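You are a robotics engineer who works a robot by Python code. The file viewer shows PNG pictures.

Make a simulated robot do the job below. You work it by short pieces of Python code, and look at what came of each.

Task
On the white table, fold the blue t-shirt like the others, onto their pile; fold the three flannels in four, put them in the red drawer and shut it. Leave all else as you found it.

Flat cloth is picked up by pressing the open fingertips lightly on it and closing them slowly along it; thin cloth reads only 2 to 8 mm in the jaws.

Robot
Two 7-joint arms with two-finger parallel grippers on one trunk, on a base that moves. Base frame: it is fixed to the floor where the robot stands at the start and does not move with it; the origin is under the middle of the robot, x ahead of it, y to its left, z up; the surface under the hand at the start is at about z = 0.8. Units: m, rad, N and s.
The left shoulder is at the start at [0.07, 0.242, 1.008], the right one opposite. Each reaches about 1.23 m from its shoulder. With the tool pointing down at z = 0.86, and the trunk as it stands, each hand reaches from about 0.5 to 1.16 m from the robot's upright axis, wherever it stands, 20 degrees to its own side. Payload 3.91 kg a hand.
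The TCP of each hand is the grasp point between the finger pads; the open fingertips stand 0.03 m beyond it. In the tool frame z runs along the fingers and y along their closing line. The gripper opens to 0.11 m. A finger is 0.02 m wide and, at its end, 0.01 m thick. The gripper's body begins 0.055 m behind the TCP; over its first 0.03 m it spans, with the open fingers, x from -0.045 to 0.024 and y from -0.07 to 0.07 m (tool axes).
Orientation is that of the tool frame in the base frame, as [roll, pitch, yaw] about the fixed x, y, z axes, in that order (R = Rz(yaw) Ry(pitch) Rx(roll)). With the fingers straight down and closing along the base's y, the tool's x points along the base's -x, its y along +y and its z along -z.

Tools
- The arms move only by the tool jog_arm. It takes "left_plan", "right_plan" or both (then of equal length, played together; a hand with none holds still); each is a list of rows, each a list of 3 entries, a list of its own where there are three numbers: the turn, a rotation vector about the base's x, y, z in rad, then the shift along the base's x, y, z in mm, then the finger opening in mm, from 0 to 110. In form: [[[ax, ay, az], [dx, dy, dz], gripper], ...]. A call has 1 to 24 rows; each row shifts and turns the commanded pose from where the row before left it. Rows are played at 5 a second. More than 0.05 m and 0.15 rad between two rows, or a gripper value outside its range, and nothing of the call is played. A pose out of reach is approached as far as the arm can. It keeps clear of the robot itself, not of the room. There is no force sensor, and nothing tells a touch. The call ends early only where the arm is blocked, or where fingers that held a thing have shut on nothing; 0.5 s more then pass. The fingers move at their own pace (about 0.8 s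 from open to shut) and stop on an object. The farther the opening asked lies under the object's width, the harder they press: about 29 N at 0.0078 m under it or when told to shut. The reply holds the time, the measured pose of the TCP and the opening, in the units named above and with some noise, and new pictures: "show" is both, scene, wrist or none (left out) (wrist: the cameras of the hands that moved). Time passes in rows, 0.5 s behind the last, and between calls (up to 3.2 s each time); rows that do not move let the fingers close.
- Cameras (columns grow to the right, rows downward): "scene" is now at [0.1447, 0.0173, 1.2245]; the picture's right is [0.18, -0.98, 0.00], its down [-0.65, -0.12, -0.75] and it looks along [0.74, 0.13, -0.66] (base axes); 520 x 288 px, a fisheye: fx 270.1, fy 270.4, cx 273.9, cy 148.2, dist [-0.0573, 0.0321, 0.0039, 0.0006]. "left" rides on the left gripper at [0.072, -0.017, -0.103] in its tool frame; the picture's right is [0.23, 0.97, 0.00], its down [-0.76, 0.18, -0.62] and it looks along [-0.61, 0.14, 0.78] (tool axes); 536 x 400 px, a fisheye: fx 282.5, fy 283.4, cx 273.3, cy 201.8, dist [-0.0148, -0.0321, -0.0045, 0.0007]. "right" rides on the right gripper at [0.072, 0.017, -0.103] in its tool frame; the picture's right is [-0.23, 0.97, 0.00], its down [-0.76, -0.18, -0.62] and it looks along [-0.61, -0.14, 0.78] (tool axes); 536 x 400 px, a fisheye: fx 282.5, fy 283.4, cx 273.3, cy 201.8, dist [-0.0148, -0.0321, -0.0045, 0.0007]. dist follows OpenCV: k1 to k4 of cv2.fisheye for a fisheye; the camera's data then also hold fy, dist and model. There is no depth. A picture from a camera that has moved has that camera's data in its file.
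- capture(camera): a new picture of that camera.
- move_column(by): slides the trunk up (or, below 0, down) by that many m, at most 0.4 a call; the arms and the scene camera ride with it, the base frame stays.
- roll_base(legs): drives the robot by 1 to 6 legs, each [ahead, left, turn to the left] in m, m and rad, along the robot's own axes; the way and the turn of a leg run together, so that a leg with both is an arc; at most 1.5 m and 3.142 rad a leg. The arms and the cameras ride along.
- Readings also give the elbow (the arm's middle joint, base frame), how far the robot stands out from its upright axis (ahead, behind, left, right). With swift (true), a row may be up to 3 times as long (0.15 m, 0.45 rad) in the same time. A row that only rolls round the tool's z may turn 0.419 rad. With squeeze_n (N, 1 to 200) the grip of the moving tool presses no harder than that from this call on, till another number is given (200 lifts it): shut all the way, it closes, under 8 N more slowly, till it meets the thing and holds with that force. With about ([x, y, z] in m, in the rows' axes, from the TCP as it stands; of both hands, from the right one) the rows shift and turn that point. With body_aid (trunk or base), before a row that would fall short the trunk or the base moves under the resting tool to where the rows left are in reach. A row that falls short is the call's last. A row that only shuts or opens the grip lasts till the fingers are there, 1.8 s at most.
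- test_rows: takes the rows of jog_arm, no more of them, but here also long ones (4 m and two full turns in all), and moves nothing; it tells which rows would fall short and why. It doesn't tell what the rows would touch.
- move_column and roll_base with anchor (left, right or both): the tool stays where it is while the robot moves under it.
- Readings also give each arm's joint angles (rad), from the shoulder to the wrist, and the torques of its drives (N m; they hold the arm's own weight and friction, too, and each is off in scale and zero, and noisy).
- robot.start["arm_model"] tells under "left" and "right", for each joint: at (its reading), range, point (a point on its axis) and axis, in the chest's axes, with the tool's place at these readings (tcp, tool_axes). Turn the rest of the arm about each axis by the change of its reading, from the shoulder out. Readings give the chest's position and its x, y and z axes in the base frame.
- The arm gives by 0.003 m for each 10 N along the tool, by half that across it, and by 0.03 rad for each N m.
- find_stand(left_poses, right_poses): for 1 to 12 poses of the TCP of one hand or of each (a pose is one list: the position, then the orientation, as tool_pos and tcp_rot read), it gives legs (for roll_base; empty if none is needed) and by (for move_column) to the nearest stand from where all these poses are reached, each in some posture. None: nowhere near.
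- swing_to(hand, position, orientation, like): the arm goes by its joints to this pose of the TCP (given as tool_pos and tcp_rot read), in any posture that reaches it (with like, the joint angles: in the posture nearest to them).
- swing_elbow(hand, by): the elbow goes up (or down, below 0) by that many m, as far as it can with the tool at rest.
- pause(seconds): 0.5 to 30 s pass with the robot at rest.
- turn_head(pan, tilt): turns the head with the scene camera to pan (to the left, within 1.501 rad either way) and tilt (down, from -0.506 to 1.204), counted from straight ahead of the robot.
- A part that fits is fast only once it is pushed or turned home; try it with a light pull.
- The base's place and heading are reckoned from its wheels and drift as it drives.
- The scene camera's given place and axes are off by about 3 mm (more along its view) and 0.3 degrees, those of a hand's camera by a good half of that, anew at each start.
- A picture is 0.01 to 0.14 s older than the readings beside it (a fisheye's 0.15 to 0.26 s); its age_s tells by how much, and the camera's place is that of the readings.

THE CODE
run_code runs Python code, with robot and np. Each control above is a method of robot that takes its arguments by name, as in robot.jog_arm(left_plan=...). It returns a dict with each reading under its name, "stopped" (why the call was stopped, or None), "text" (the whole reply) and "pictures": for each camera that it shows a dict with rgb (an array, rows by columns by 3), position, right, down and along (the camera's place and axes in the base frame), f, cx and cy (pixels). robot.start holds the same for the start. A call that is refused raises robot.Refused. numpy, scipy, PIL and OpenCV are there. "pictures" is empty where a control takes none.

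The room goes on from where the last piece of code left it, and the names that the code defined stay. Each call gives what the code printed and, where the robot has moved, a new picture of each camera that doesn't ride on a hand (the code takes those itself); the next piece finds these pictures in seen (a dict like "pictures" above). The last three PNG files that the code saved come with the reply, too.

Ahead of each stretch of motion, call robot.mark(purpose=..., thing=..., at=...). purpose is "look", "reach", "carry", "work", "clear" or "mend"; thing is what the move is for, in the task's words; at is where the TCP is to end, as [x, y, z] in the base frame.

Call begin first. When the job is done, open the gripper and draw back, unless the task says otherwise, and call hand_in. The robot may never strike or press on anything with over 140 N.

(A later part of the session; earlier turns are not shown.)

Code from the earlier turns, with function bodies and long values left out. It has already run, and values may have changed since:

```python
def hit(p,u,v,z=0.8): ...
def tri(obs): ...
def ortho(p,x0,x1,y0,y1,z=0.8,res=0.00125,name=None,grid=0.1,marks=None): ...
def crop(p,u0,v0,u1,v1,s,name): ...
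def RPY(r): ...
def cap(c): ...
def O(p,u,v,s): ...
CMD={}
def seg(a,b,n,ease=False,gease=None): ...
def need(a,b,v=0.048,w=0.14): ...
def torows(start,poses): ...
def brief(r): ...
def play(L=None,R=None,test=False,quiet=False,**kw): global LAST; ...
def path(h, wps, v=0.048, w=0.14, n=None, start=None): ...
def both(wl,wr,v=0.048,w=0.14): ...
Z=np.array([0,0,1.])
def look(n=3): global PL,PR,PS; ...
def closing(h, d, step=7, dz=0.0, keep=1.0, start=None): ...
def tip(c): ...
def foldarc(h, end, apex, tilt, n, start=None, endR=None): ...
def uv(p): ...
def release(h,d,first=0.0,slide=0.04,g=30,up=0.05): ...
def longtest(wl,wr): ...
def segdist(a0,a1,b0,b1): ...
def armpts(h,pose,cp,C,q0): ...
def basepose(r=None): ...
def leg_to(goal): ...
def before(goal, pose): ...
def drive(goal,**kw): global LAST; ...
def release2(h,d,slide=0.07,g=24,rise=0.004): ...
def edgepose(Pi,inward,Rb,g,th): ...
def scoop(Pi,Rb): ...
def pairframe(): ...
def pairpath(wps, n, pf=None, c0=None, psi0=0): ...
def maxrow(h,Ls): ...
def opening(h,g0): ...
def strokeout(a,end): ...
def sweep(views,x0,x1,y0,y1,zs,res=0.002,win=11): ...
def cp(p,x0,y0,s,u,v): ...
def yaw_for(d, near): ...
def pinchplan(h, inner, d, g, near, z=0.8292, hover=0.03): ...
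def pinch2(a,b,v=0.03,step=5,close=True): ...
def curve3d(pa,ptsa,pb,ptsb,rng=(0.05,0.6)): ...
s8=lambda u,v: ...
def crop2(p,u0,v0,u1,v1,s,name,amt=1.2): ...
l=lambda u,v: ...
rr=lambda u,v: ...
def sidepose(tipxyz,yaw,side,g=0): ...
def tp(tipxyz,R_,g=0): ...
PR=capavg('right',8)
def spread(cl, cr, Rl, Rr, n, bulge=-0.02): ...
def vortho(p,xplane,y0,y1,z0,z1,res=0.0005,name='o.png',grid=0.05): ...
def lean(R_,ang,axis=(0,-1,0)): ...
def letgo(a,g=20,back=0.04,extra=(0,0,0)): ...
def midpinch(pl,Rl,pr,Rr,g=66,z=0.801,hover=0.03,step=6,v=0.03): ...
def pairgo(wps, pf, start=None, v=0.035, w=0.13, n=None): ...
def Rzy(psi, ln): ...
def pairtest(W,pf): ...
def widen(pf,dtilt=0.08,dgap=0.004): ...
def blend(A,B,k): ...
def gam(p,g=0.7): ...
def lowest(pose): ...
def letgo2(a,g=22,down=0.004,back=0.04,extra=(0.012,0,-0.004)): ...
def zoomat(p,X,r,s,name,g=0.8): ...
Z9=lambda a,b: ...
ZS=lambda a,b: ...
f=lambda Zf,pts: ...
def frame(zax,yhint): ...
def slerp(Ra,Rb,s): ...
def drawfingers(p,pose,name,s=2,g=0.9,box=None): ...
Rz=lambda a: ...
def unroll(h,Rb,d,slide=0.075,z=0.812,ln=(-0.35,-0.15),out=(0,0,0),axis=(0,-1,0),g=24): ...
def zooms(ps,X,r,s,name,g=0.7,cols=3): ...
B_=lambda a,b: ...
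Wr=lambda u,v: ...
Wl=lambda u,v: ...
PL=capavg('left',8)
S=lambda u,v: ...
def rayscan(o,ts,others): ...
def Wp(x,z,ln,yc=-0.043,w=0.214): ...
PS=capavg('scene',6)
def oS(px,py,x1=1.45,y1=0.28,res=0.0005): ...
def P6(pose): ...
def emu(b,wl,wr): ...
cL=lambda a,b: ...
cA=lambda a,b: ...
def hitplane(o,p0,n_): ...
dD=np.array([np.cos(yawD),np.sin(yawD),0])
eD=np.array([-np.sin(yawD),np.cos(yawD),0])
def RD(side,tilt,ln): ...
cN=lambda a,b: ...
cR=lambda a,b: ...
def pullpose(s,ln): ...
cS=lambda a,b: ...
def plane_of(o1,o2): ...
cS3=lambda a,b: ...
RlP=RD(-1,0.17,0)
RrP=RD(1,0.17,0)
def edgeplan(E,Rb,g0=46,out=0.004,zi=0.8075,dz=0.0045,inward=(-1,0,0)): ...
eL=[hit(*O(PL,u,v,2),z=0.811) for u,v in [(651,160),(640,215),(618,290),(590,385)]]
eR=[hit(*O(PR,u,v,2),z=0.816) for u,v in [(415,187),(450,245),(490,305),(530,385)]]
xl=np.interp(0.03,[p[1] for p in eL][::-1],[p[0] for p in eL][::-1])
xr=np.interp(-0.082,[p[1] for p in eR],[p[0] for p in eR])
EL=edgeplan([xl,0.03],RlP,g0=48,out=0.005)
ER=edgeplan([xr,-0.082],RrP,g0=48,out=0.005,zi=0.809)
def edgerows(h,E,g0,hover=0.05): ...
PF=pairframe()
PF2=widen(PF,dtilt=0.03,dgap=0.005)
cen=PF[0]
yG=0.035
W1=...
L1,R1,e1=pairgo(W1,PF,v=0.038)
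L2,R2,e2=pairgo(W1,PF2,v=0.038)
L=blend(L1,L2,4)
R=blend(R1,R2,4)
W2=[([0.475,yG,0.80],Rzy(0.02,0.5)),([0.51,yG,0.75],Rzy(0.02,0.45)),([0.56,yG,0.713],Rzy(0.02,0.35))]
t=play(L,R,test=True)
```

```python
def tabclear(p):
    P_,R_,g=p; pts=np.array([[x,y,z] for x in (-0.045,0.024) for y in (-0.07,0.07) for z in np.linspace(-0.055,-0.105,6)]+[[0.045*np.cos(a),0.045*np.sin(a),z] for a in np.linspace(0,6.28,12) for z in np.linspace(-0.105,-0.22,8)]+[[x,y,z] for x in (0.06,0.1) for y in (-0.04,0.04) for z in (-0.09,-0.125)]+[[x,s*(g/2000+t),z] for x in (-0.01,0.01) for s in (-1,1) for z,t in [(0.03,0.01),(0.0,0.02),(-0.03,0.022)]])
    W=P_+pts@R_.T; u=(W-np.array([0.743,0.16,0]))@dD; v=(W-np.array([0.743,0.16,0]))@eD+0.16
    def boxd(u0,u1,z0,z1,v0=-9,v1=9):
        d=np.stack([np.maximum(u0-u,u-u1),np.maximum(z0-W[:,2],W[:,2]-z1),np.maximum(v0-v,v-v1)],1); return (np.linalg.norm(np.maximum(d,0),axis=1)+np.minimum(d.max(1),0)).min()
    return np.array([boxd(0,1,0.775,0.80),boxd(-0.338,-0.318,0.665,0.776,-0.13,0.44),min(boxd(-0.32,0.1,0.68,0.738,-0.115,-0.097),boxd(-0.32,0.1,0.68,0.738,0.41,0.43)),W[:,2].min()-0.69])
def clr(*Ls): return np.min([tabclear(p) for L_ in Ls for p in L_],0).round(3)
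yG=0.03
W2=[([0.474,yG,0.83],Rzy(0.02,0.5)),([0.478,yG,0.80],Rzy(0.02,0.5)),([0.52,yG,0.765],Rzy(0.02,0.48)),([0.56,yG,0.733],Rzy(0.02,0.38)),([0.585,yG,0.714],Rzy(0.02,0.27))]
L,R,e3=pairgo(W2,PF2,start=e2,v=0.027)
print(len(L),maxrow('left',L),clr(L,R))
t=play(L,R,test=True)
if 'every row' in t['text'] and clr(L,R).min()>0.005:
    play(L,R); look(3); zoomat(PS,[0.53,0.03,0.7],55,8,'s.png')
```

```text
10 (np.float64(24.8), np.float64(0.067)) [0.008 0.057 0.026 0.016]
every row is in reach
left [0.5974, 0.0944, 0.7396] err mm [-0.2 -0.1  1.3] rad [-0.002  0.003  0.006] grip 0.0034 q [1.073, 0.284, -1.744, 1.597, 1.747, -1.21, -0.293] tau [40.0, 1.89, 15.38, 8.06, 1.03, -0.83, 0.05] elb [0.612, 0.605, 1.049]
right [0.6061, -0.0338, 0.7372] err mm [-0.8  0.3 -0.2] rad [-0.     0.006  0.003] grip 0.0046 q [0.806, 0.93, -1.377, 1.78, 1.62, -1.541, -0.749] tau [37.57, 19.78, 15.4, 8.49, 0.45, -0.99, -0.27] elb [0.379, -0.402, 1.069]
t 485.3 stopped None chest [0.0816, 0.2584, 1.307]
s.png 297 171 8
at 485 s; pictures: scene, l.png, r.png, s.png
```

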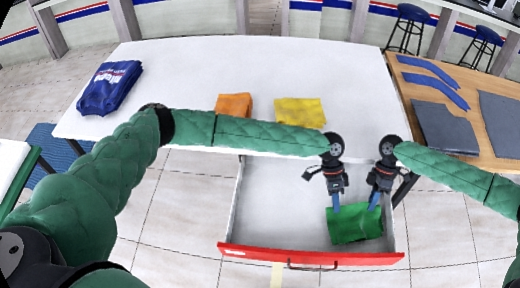

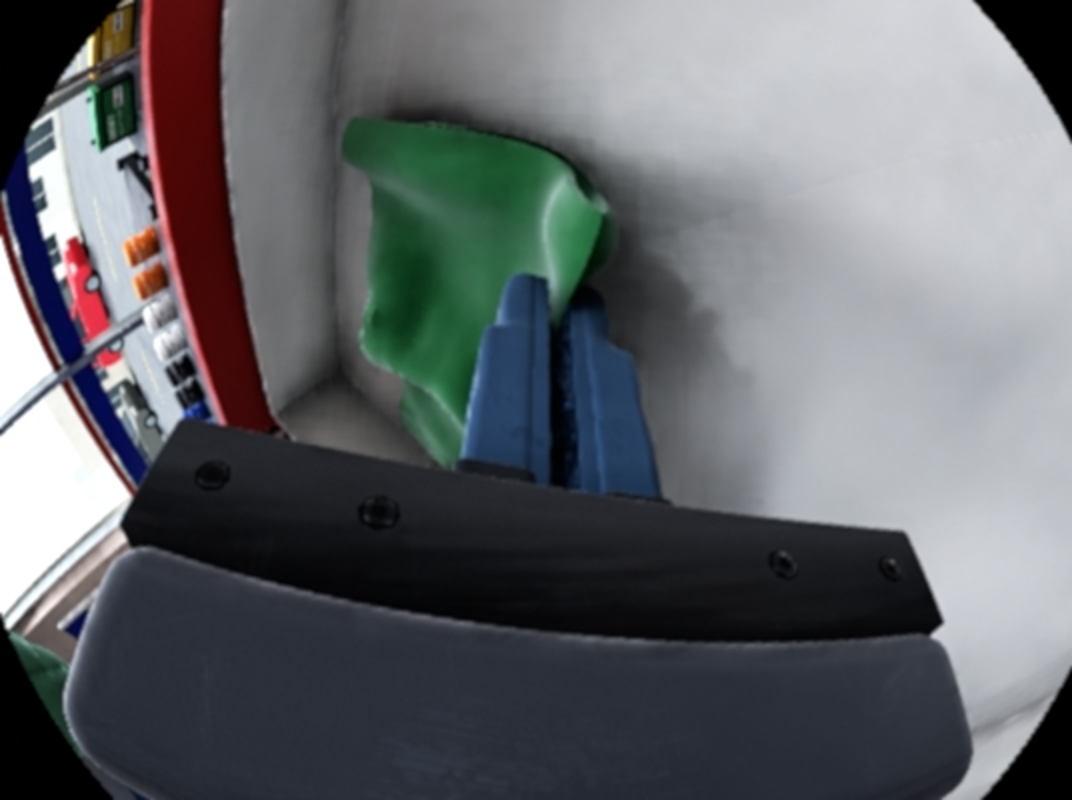

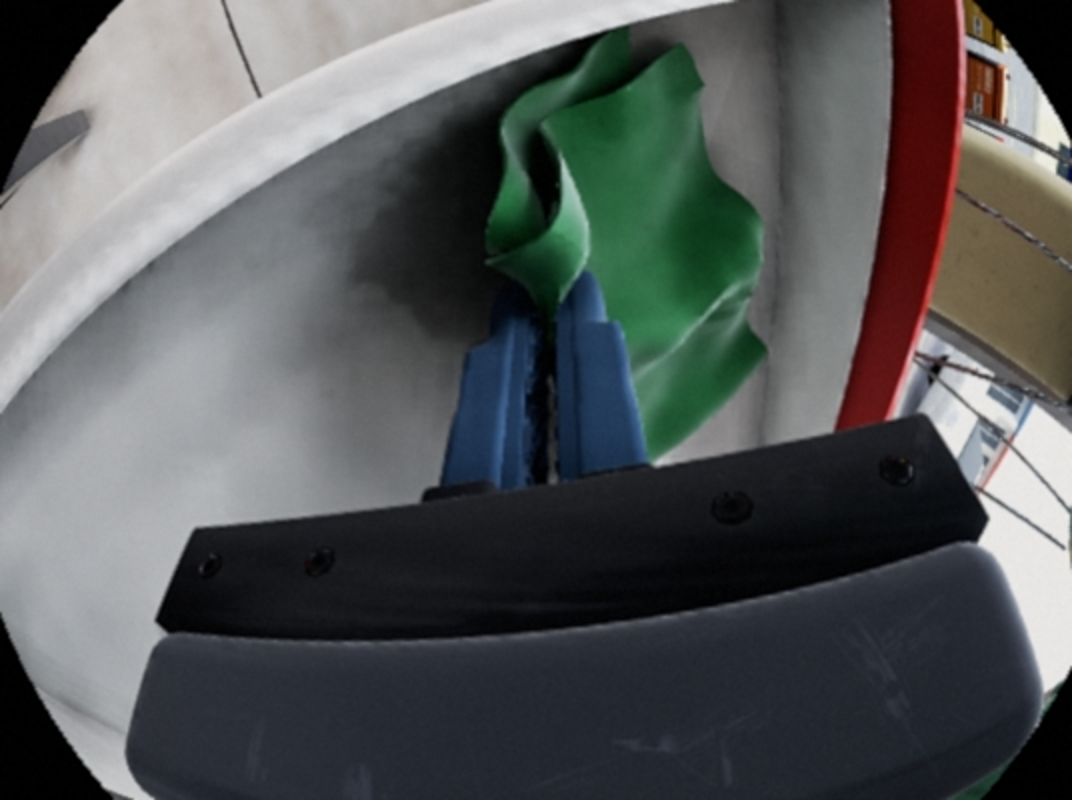

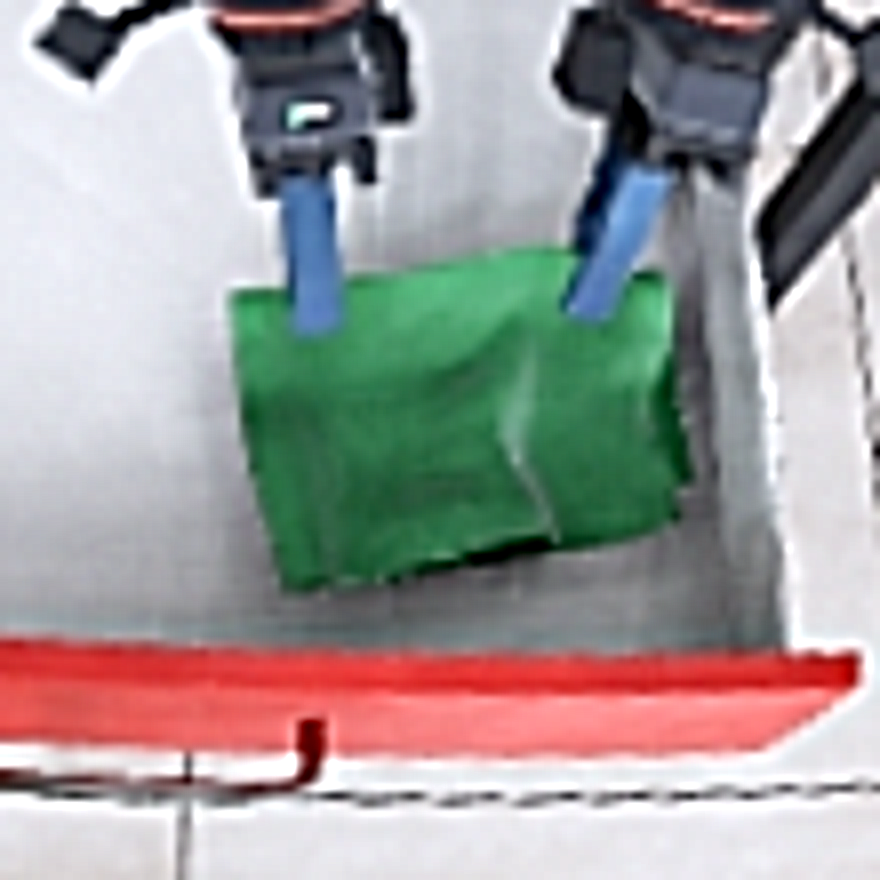

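```python
def release(h,sgn,side,tilt,g=24,ln0=0.62):
    a=CMD[h]; t0=tip(a); out=[[a[0]-Z*0.003,a[1],0],[a[0]-Z*0.003+dD*0.0005*sgn,a[1],g]]
    for dx,dz,ln in [(0.010,0.003,0.52),(0.022,0.014,0.4),(0.03,0.032,0.3),(0.034,0.055,0.22)]:
        out.append(tp(t0+dD*dx*sgn+Z*dz,RD(side,tilt,-sgn*ln*ln0/0.62),g))
    return out
L=release('left',1,-1,0.2); R=release('right',1,1,0.2)
print(clr(L,R))
EL=edgeplan([0.992,0.285],RlP,g0=50); ER=edgeplan([0.998,0.172],RrP,g0=50)
wl=[tp([0.65,0.12,0.85],RD(-1,0.19,-0.12),34),tp([0.88,0.26,0.885],RD(-1,0.17,-0.1),50),EL(50,0.05)]
wr=[tp([0.65,0.0,0.85],RD(1,0.19,-0.12),34),tp([0.885,0.145,0.885],RD(1,0.17,-0.1),50),ER(50,0.05)]
n=len(path('left',wl,start=L[-1],v=0.045))
L+=path('left',wl,start=L[-1],n=n); R+=path('right',wr,start=R[-1],n=n)
print(len(L),maxrow('left',L),maxrow('right',R),clr(L,R))
t=play(L,R,test=True)
if 'every row' in t['text'] and clr(L,R).min()>0.004:
    robot.mark(purpose='clear',thing='green flannel',at=list(map(float,R[5][0])))
    play(L[:7],R[:7],quiet=True)
    PLm=cap('left');PRm=cap('right');PSm=cap('scene')
    crop(PLm,0,0,536,400,2,'l.png');crop(PRm,0,0,536,400,2,'r.png'); zoomat(PSm,[0.53,0.03,0.7],55,8,'s.png')
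    Lrest,Rrest=L[7:],R[7:]
```

```text
[0.007 0.139 0.025 0.006]
18 (np.float64(42.9), np.float64(0.12)) (np.float64(43.4), np.float64(0.12)) [0.007 0.139 0.025 0.006]
every row is in reach
s.png 297 171 8
at 488 s; pictures: scene, l.png, r.png, s.png
```

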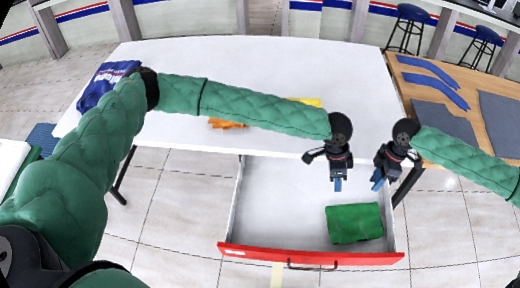

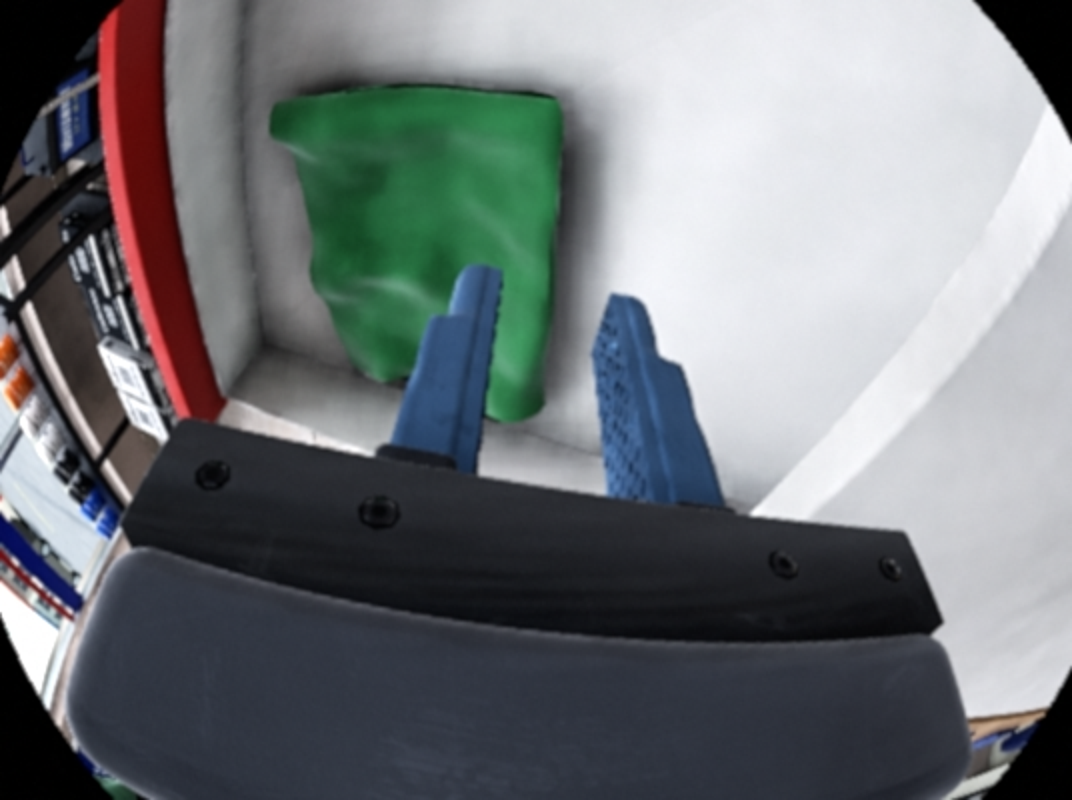

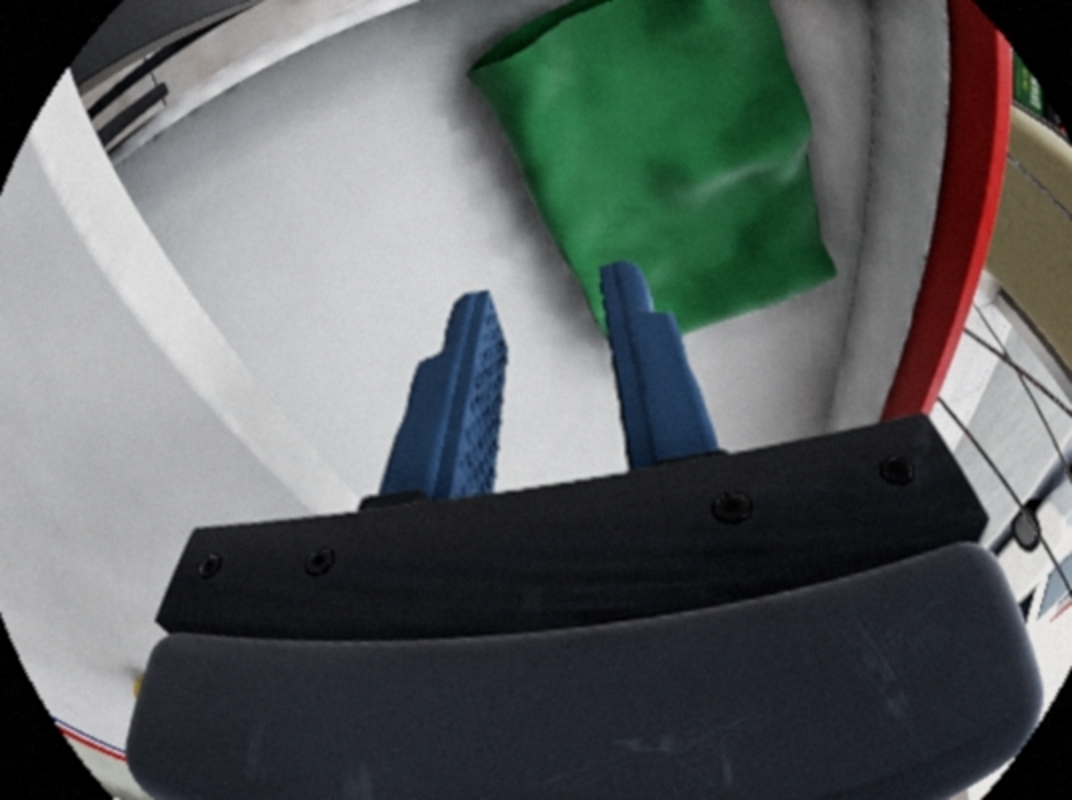

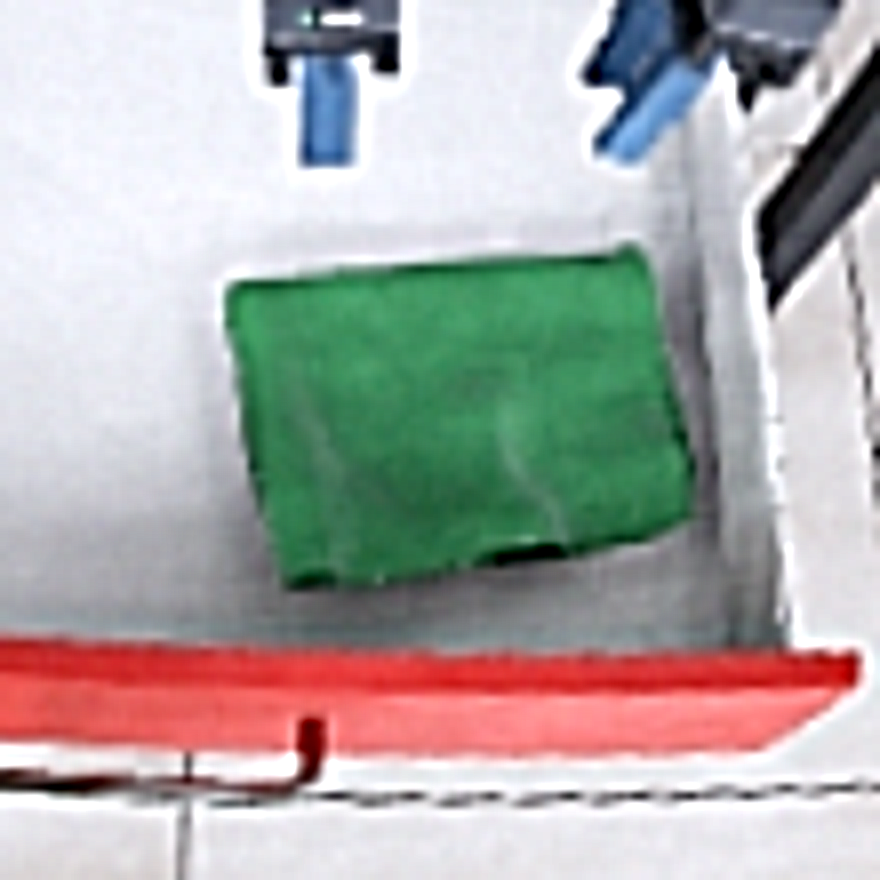

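```python
print('green corners',[hit(*cp(PSm,297,171,8,u,v),z=0.708).round(3) for u,v in [(228,285),(640,245),(692,515),(285,590)]])
robot.mark(purpose='reach',thing='folded yellow flannel',at=list(map(float,ER(50)[0])))
play(Lrest,Rrest); look(3)
drawfingers(PL,EL(50),'l.png',s=2,g=0.9); drawfingers(PR,ER(50),'r.png',s=2,g=0.9)
ortho(PS,0.38,0.85,-0.15,0.47,z=0.705,res=0.0006,name='s.png',grid=0.05)
```

```text
green corners [array([0.6  , 0.122, 0.708]), array([ 0.623, -0.064,  0.708]), array([ 0.496, -0.074,  0.708]), array([0.466, 0.101, 0.708])]
left [0.975, 0.2903, 0.8835] err mm [ 1.3  0.2 -1.2] rad [ 0.003  0.001 -0.002] grip 0.0504 q [1.37, 0.426, -1.679, 1.269, 1.628, -1.262, -0.752] tau [52.08, 3.51, 18.51, 2.68, 0.65, -0.13, 0.09] elb [0.649, 0.678, 1.203]
right [0.98, 0.1662, 0.8831] err mm [ 0.6 -0.7 -1.6] rad [ 0.007  0.004 -0.001] grip 0.0506 q [1.145, 0.414, -1.279, 1.246, 1.351, -1.484, -0.789] tau [60.21, 1.77, 16.16, 8.91, 0.33, -0.23, -0.11] elb [0.595, -0.181, 1.108]
t 491.6 stopped None chest [0.0857, 0.262, 1.3072]
at 492 s; pictures: scene, l.png, r.png, s.png
```

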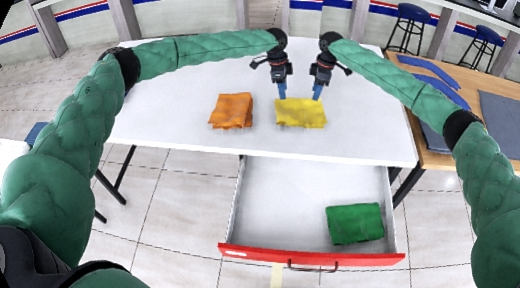

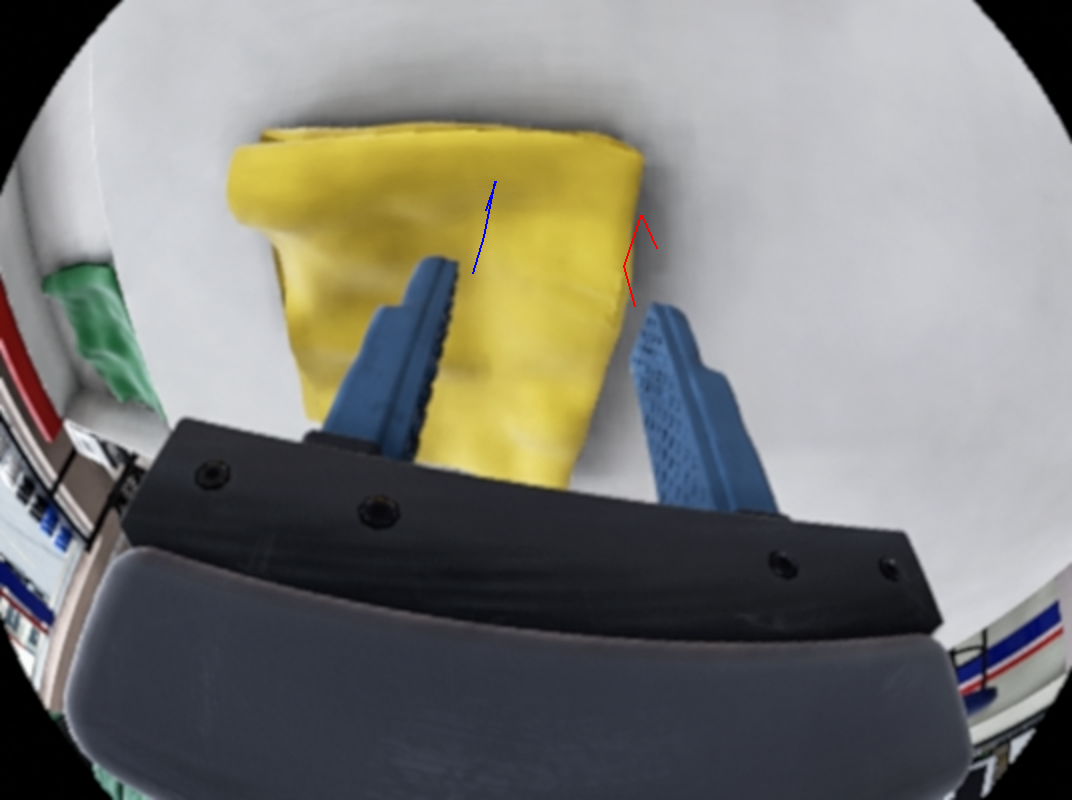

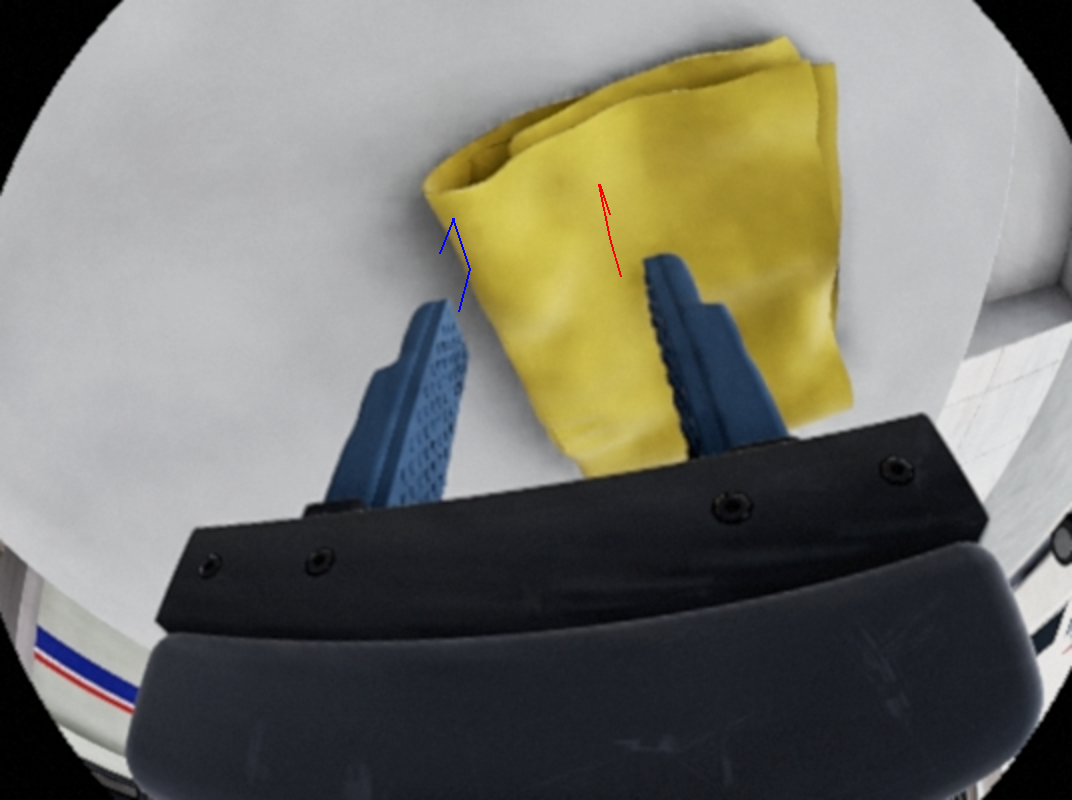

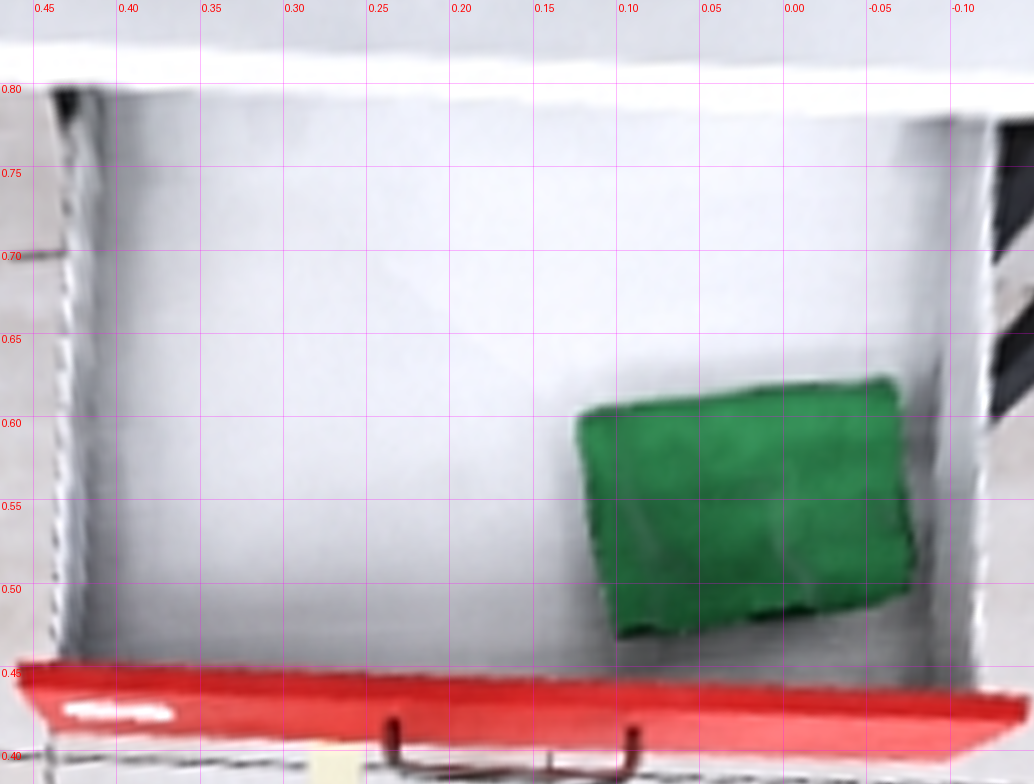

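```python
eL=[hit(*O(PL,u,v,2),z=0.811) for u,v in [(643,160),(633,215),(626,300),(590,415)]]; eR=[hit(*O(PR,u,v,2),z=0.812) for u,v in [(424,187),(450,240),(490,320),(540,420)]]
print(np.round(eL,4),np.round(eR,4))
yl,yr=0.286,0.174
xl=np.interp(yl,[p[1] for p in eL][::-1],[p[0] for p in eL][::-1]); xr=np.interp(yr,[p[1] for p in eR],[p[0] for p in eR]); print(xl,xr)
EL=edgeplan([xl,yl],RlP,g0=50,out=0.005); ER=edgeplan([xr,yr],RrP,g0=50,out=0.005,zi=0.8085)
def edgerows(h,E,g0,step=7):
    rows=seg(CMD[h],E(g0,0.016),2)+[E(g0,0.004),E(g0)]
    for g in list(np.arange(g0-step,13,-step))+[12]: rows.append(E(g))
    p=E(12); rows.append([p[0],p[1],0])
    return rows
L=edgerows('left',EL,50); R=edgerows('right',ER,50)
print(len(L),maxrow('left',L),[round(float(np.linalg.norm(x[1])),1) for x in torows(CMD['left'],L)])
t=play(L,R,test=True)
if 'every row' in t['text'] and maxrow('left',L)[1]<0.15:
    play(L,R); look(3); zoomat(PS,[0.95,0.23,0.82],40,10,'s.png')
```

```text
[[0.9898 0.3175 0.811 ]
 [0.992  0.298  0.811 ]
 [0.999  0.2647 0.811 ]
 [1.0013 0.2023 0.811 ]] [[1.0039 0.1423 0.812 ]
 [1.0031 0.1632 0.812 ]
 [1.0017 0.1996 0.812 ]
 [0.9995 0.2592 0.812 ]]
0.9945243221620379 1.002709836394252
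11 (np.float64(17.1), np.float64(0.099)) [17.1, 17.1, 12.0, 4.0, 3.1, 2.9, 2.6, 2.1, 1.1, 0.6, 0.0]
every row is in reach
left [0.9672, 0.2909, 0.8342] err mm [ 1.2 -0.2  1.3] rad [-0.007  0.001 -0.003] grip 0.0042 q [1.293, 0.337, -1.649, 1.047, 1.796, -1.435, -0.887] tau [49.06, 2.38, 14.18, 2.22, 0.51, -0.18, 0.08] elb [0.653, 0.632, 1.162]
right [0.9737, 0.1684, 0.8349] err mm [-0.2 -0.5  0.8] rad [ 0.005  0.002 -0.002] grip 0.0052 q [1.127, 0.312, -1.285, 1.011, 1.482, -1.63, -0.883] tau [57.19, 1.74, 11.31, 7.08, 0.06, -0.51, -0.12] elb [0.607, -0.129, 1.092]
t 495.0 stopped None chest [0.0843, 0.2623, 1.3075]
s.png 257 66 10
at 496 s; pictures: scene, l.png, r.png, s.png
```

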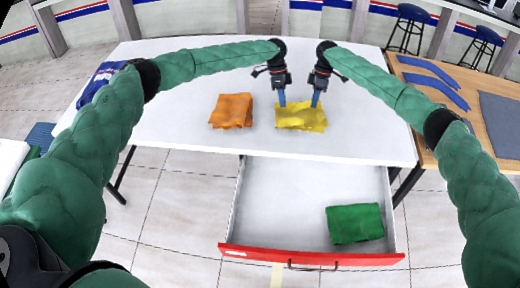

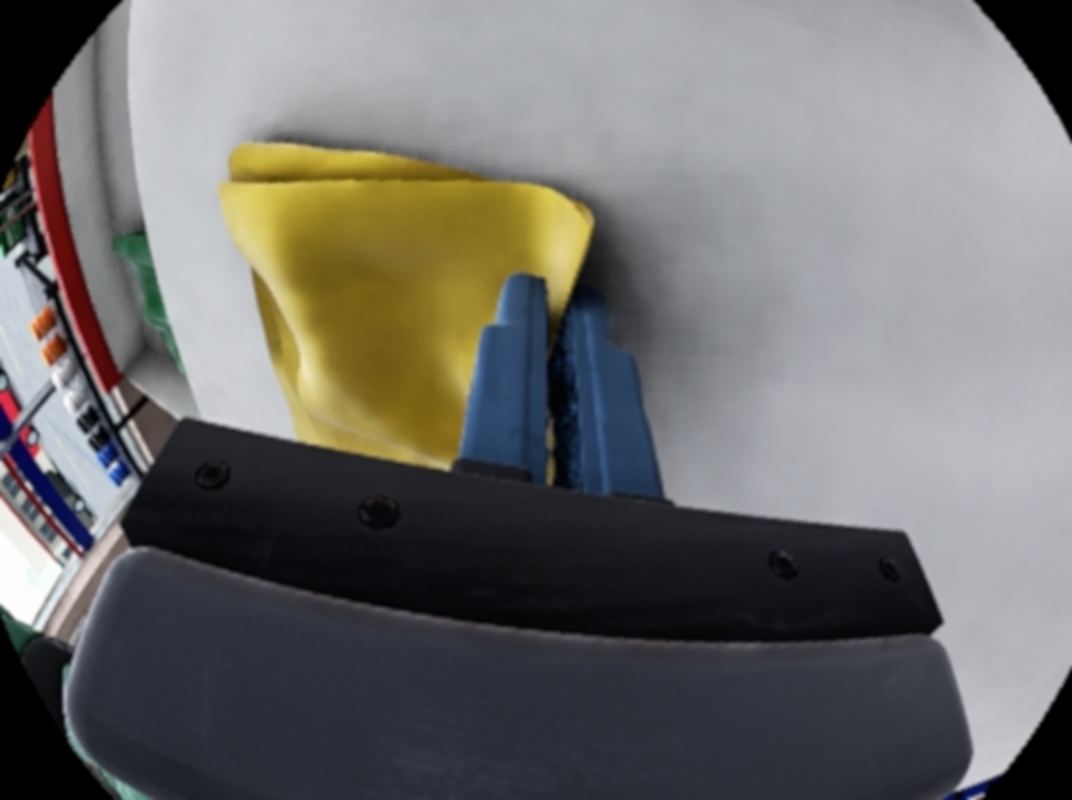

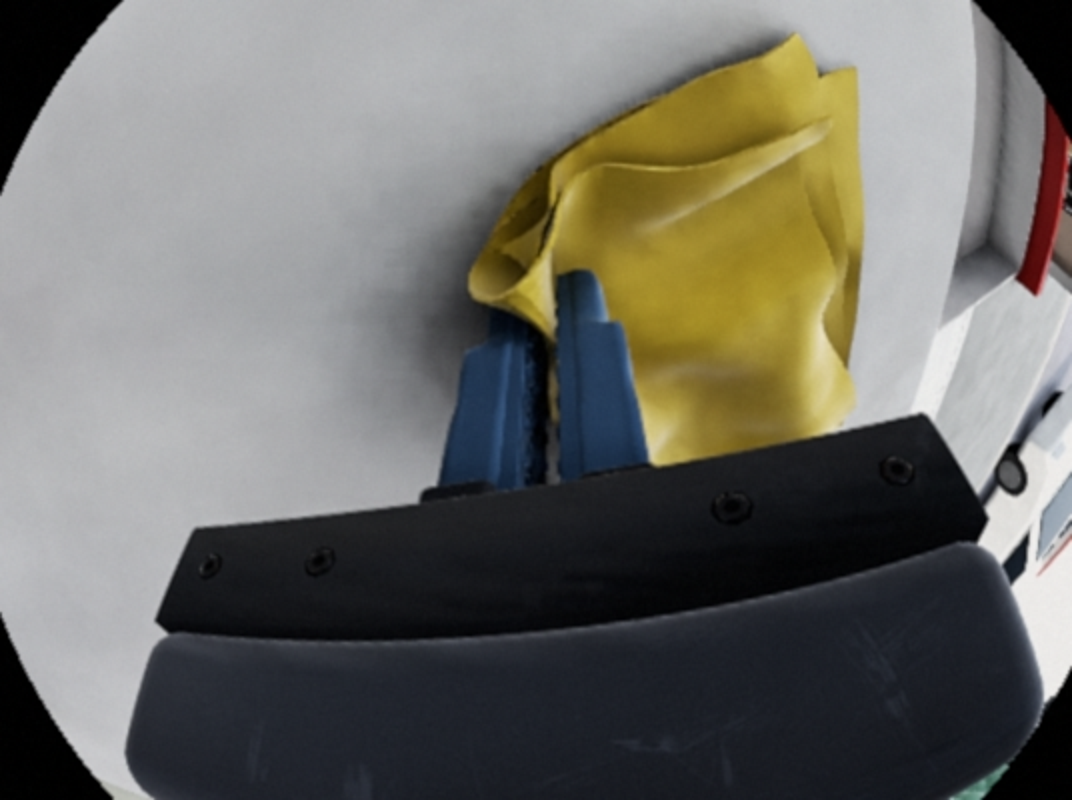

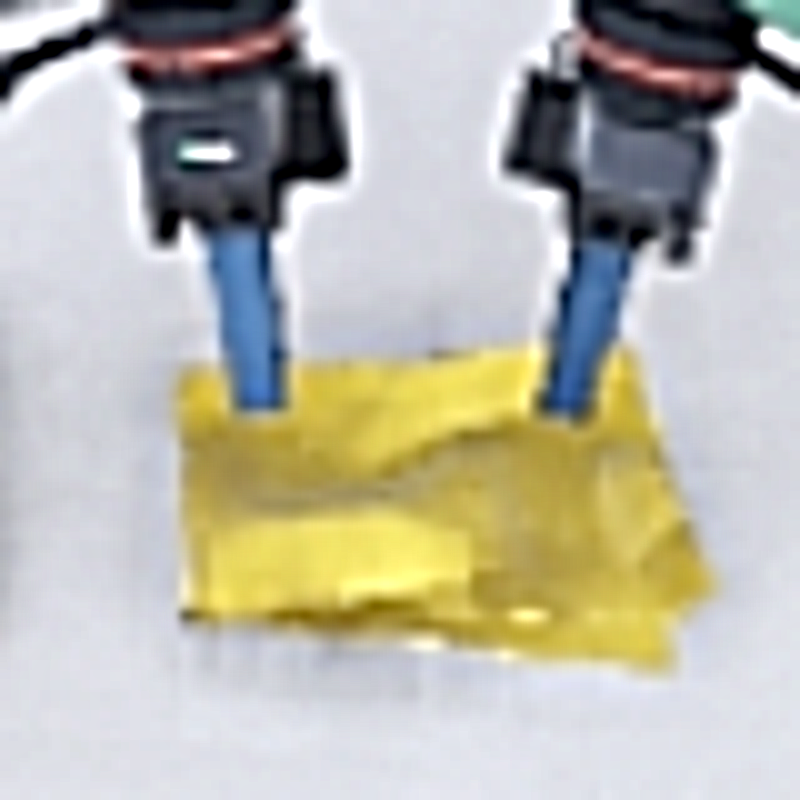

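```python
PF=pairframe(); PF2=widen(PF,dtilt=0.03,dgap=0.005); cen=PF[0]; print(cen)
yY=0.15
W1=[(cen+[-0.02,0,0.09],Rzy(0,-0.15)),(cen+[-0.09,-0.02,0.155],Rzy(0,-0.45)),([0.72,yY+0.01,0.955],Rzy(-0.03,-0.9)),([0.69,yY,0.86],Rzy(-0.04,-1.2))]
L1,R1,e1=pairgo(W1,PF,v=0.034); L2,R2,e2=pairgo(W1,PF2,v=0.034)
L=blend(L1,L2,4); R=blend(R1,R2,4)
print(len(L),maxrow('left',L),maxrow('right',R),clr(L[4:],R[4:]))
W2=[([0.718,yY,0.815],Rzy(-0.04,-1.25)),([0.675,yY,0.785],Rzy(-0.04,-1.2)),([0.64,yY,0.75],Rzy(-0.04,-1.1)),([0.63,yY,0.716],Rzy(-0.04,-0.97))]
pairtest(W1+W2,PF2)
t=play(L,R,test=True)
if 'every row' in t['text']:
    robot.mark(purpose='carry',thing='folded yellow flannel into the red drawer',at=[0.615,0.09,0.74])
    play(L,R)
```

```text
[0.95971523 0.23       0.80575   ]
16 (np.float64(33.2), np.float64(0.095)) (np.float64(34.1), np.float64(0.095)) [0.077 0.164 0.165 0.16 ]
every row is in reach
every row is in reach
left [0.6673, 0.212, 0.8787] err mm [-0.7 -2.1  0.9] rad [-0.005 -0.    -0.006] grip 0.0036 q [1.278, 0.504, -1.96, 2.194, 0.166, -1.417, 0.29] tau [36.63, 5.92, 14.3, 7.2, 0.37, -1.14, 0.03] elb [0.619, 0.72, 1.153]
right [0.6682, 0.0843, 0.8809] err mm [ 0.1 -0.8 -0.3] rad [0.003 0.007 0.008] grip 0.0036 q [0.705, 0.983, -1.335, 2.304, 0.093, -1.079, -0.119] tau [31.2, 21.47, 12.3, 10.34, -0.65, -0.74, -0.31] elb [0.34, -0.418, 1.062]
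t 501.7 stopped None chest [0.0796, 0.2596, 1.3073]
at 502 s; pictures: scene
```

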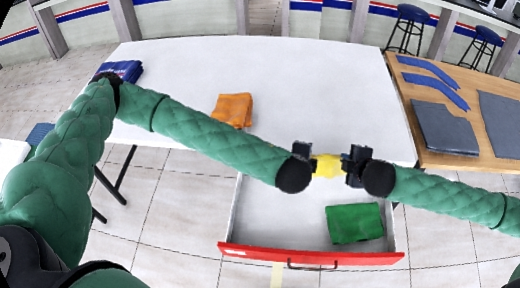

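```python
look(3)
zoomat(PS,[0.69,0.15,0.8],65,7,'s.png')
```

```text
s.png 255 103 7
at 503 s; pictures: l.png, r.png, s.png
```

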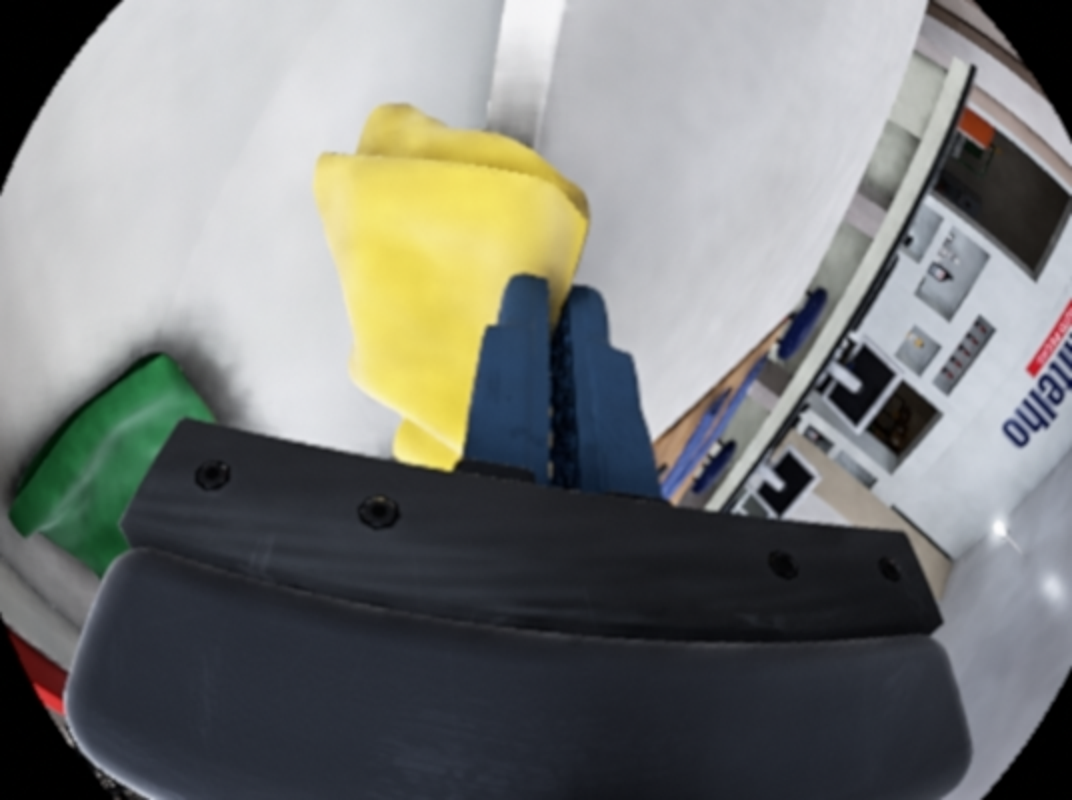

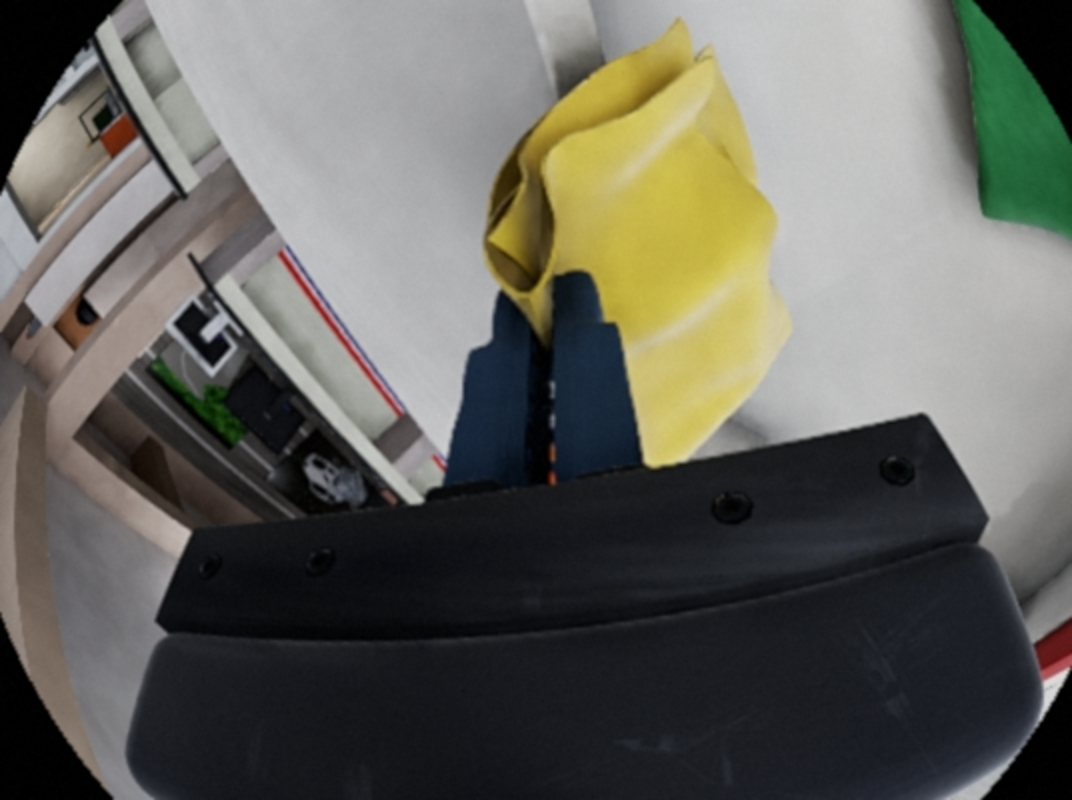

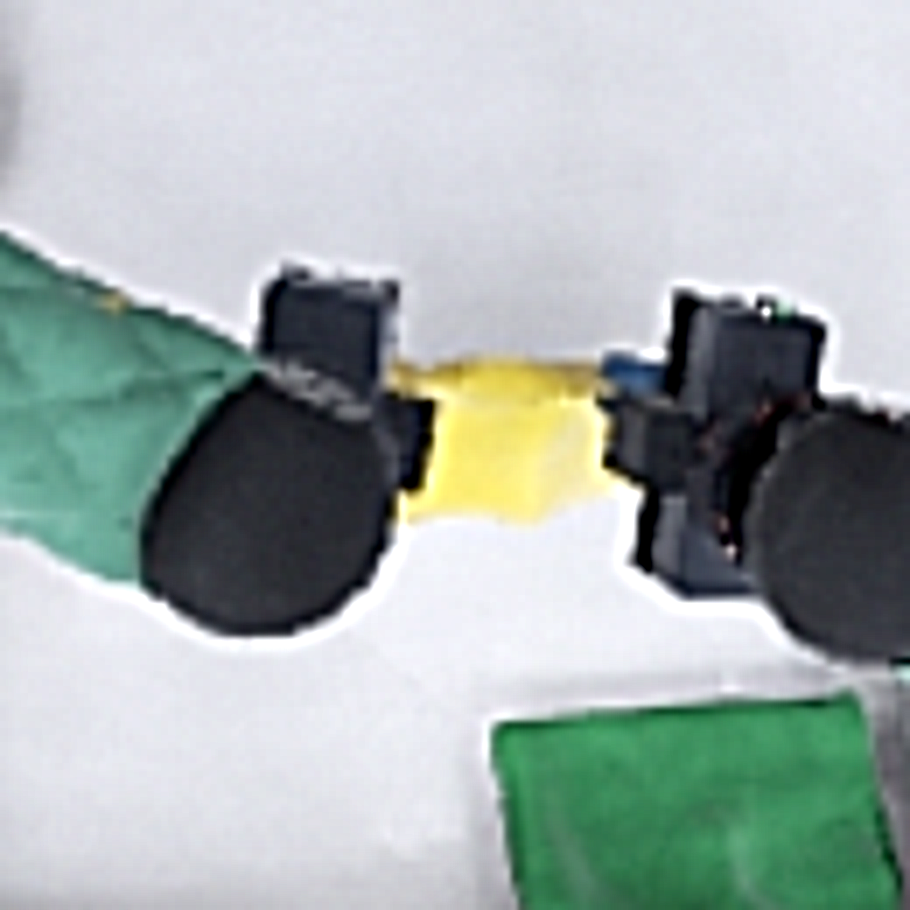

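```python
for nm,obs in [('near-left',[O(PL,318,175,2),O(PR,792,325,2)]),('near-mid',[O(PL,352,378,2),O(PR,777,220,2)]),('mid S',[O(PR,777,220,2),cp(PS,255,103,7,530,522)]),('right',[O(PL,397,450,2),O(PR,712,48,2)]),('right2',[O(PL,397,450,2),O(PR,752,160,2)])]:
    X,e=tri(obs); print(nm,X.round(3),e)
print(hit(*O(PL,385,105,2),z=0.755).round(3),hit(*O(PR,680,20,2),z=0.76).round(3),hit(*O(PR,712,48,2),z=0.76).round(3))
```

```text
near-left [0.682 0.201 0.736] [array([-2.1,  0.3]), array([-1.6, -0.2])]
near-mid [0.673 0.114 0.767] [array([-0.8,  0.1]), array([-1., -0.])]
mid S [0.673 0.113 0.77 ] [array([-3.6,  0.3]), array([0. , 0.8])]
right [0.689 0.048 0.772] [array([-1.5,  0.1]), array([-2.6,  0.1])]
right2 [0.674 0.079 0.789] [array([-5.6,  0.7]), array([-8.8,  0.3])]
[0.705 0.23  0.755] [0.705 0.042 0.76 ] [0.694 0.052 0.76 ]
at 503 s; pictures: none, as the robot has not moved
```

```python
W2=[([0.716,yY,0.828],Rzy(-0.04,-1.2)),([0.716,yY,0.806],Rzy(-0.04,-1.2)),([0.66,yY,0.781],Rzy(-0.04,-1.15)),([0.607,yY,0.752],Rzy(-0.04,-1.05))]
L,R,e3=pairgo(W2,PF2,start=e2,v=0.024)
print(len(L),maxrow('left',L),clr(L,R)); print([tip(p).round(3) for p in R])
t=play(L,R,test=True)
if 'every row' in t['text'] and clr(L,R).min()>0.005:
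    play(L,R); look(3); zoomat(PS,[0.66,0.15,0.72],55,8,'s.png')
```

```text
9 (np.float64(22.7), np.float64(0.036)) [0.027 0.05  0.085 0.053]
[array([0.701, 0.091, 0.849]), array([0.712, 0.091, 0.833]), array([0.715, 0.091, 0.815]), array([0.701, 0.091, 0.801]), array([0.68 , 0.091, 0.792]), array([0.659, 0.091, 0.782]), array([0.64 , 0.091, 0.772]), array([0.623, 0.091, 0.762]), array([0.608, 0.091, 0.754])]
every row is in reach
left [0.5876, 0.2127, 0.7737] err mm [-0.3 -1.4  0.8] rad [-0.005 -0.003 -0.006] grip 0.0036 q [1.133, 0.473, -2.035, 2.154, 0.122, -1.391, 0.361] tau [33.43, 8.23, 12.07, 9.03, 0.71, -1.36, 0.0] elb [0.596, 0.706, 1.082]
right [0.5884, 0.0845, 0.7754] err mm [-0.1 -0.6 -0.9] rad [ 0.007 -0.003  0.003] grip 0.0036 q [0.565, 0.981, -1.415, 2.265, 0.007, -1.04, -0.051] tau [26.7, 23.61, 11.13, 12.41, -0.51, -1.01, -0.32] elb [0.301, -0.4159, 1.031]
t 505.0 stopped None chest [0.0785, 0.2599, 1.3071]
s.png 262 133 8
at 505 s; pictures: scene, l.png, r.png, s.png
```

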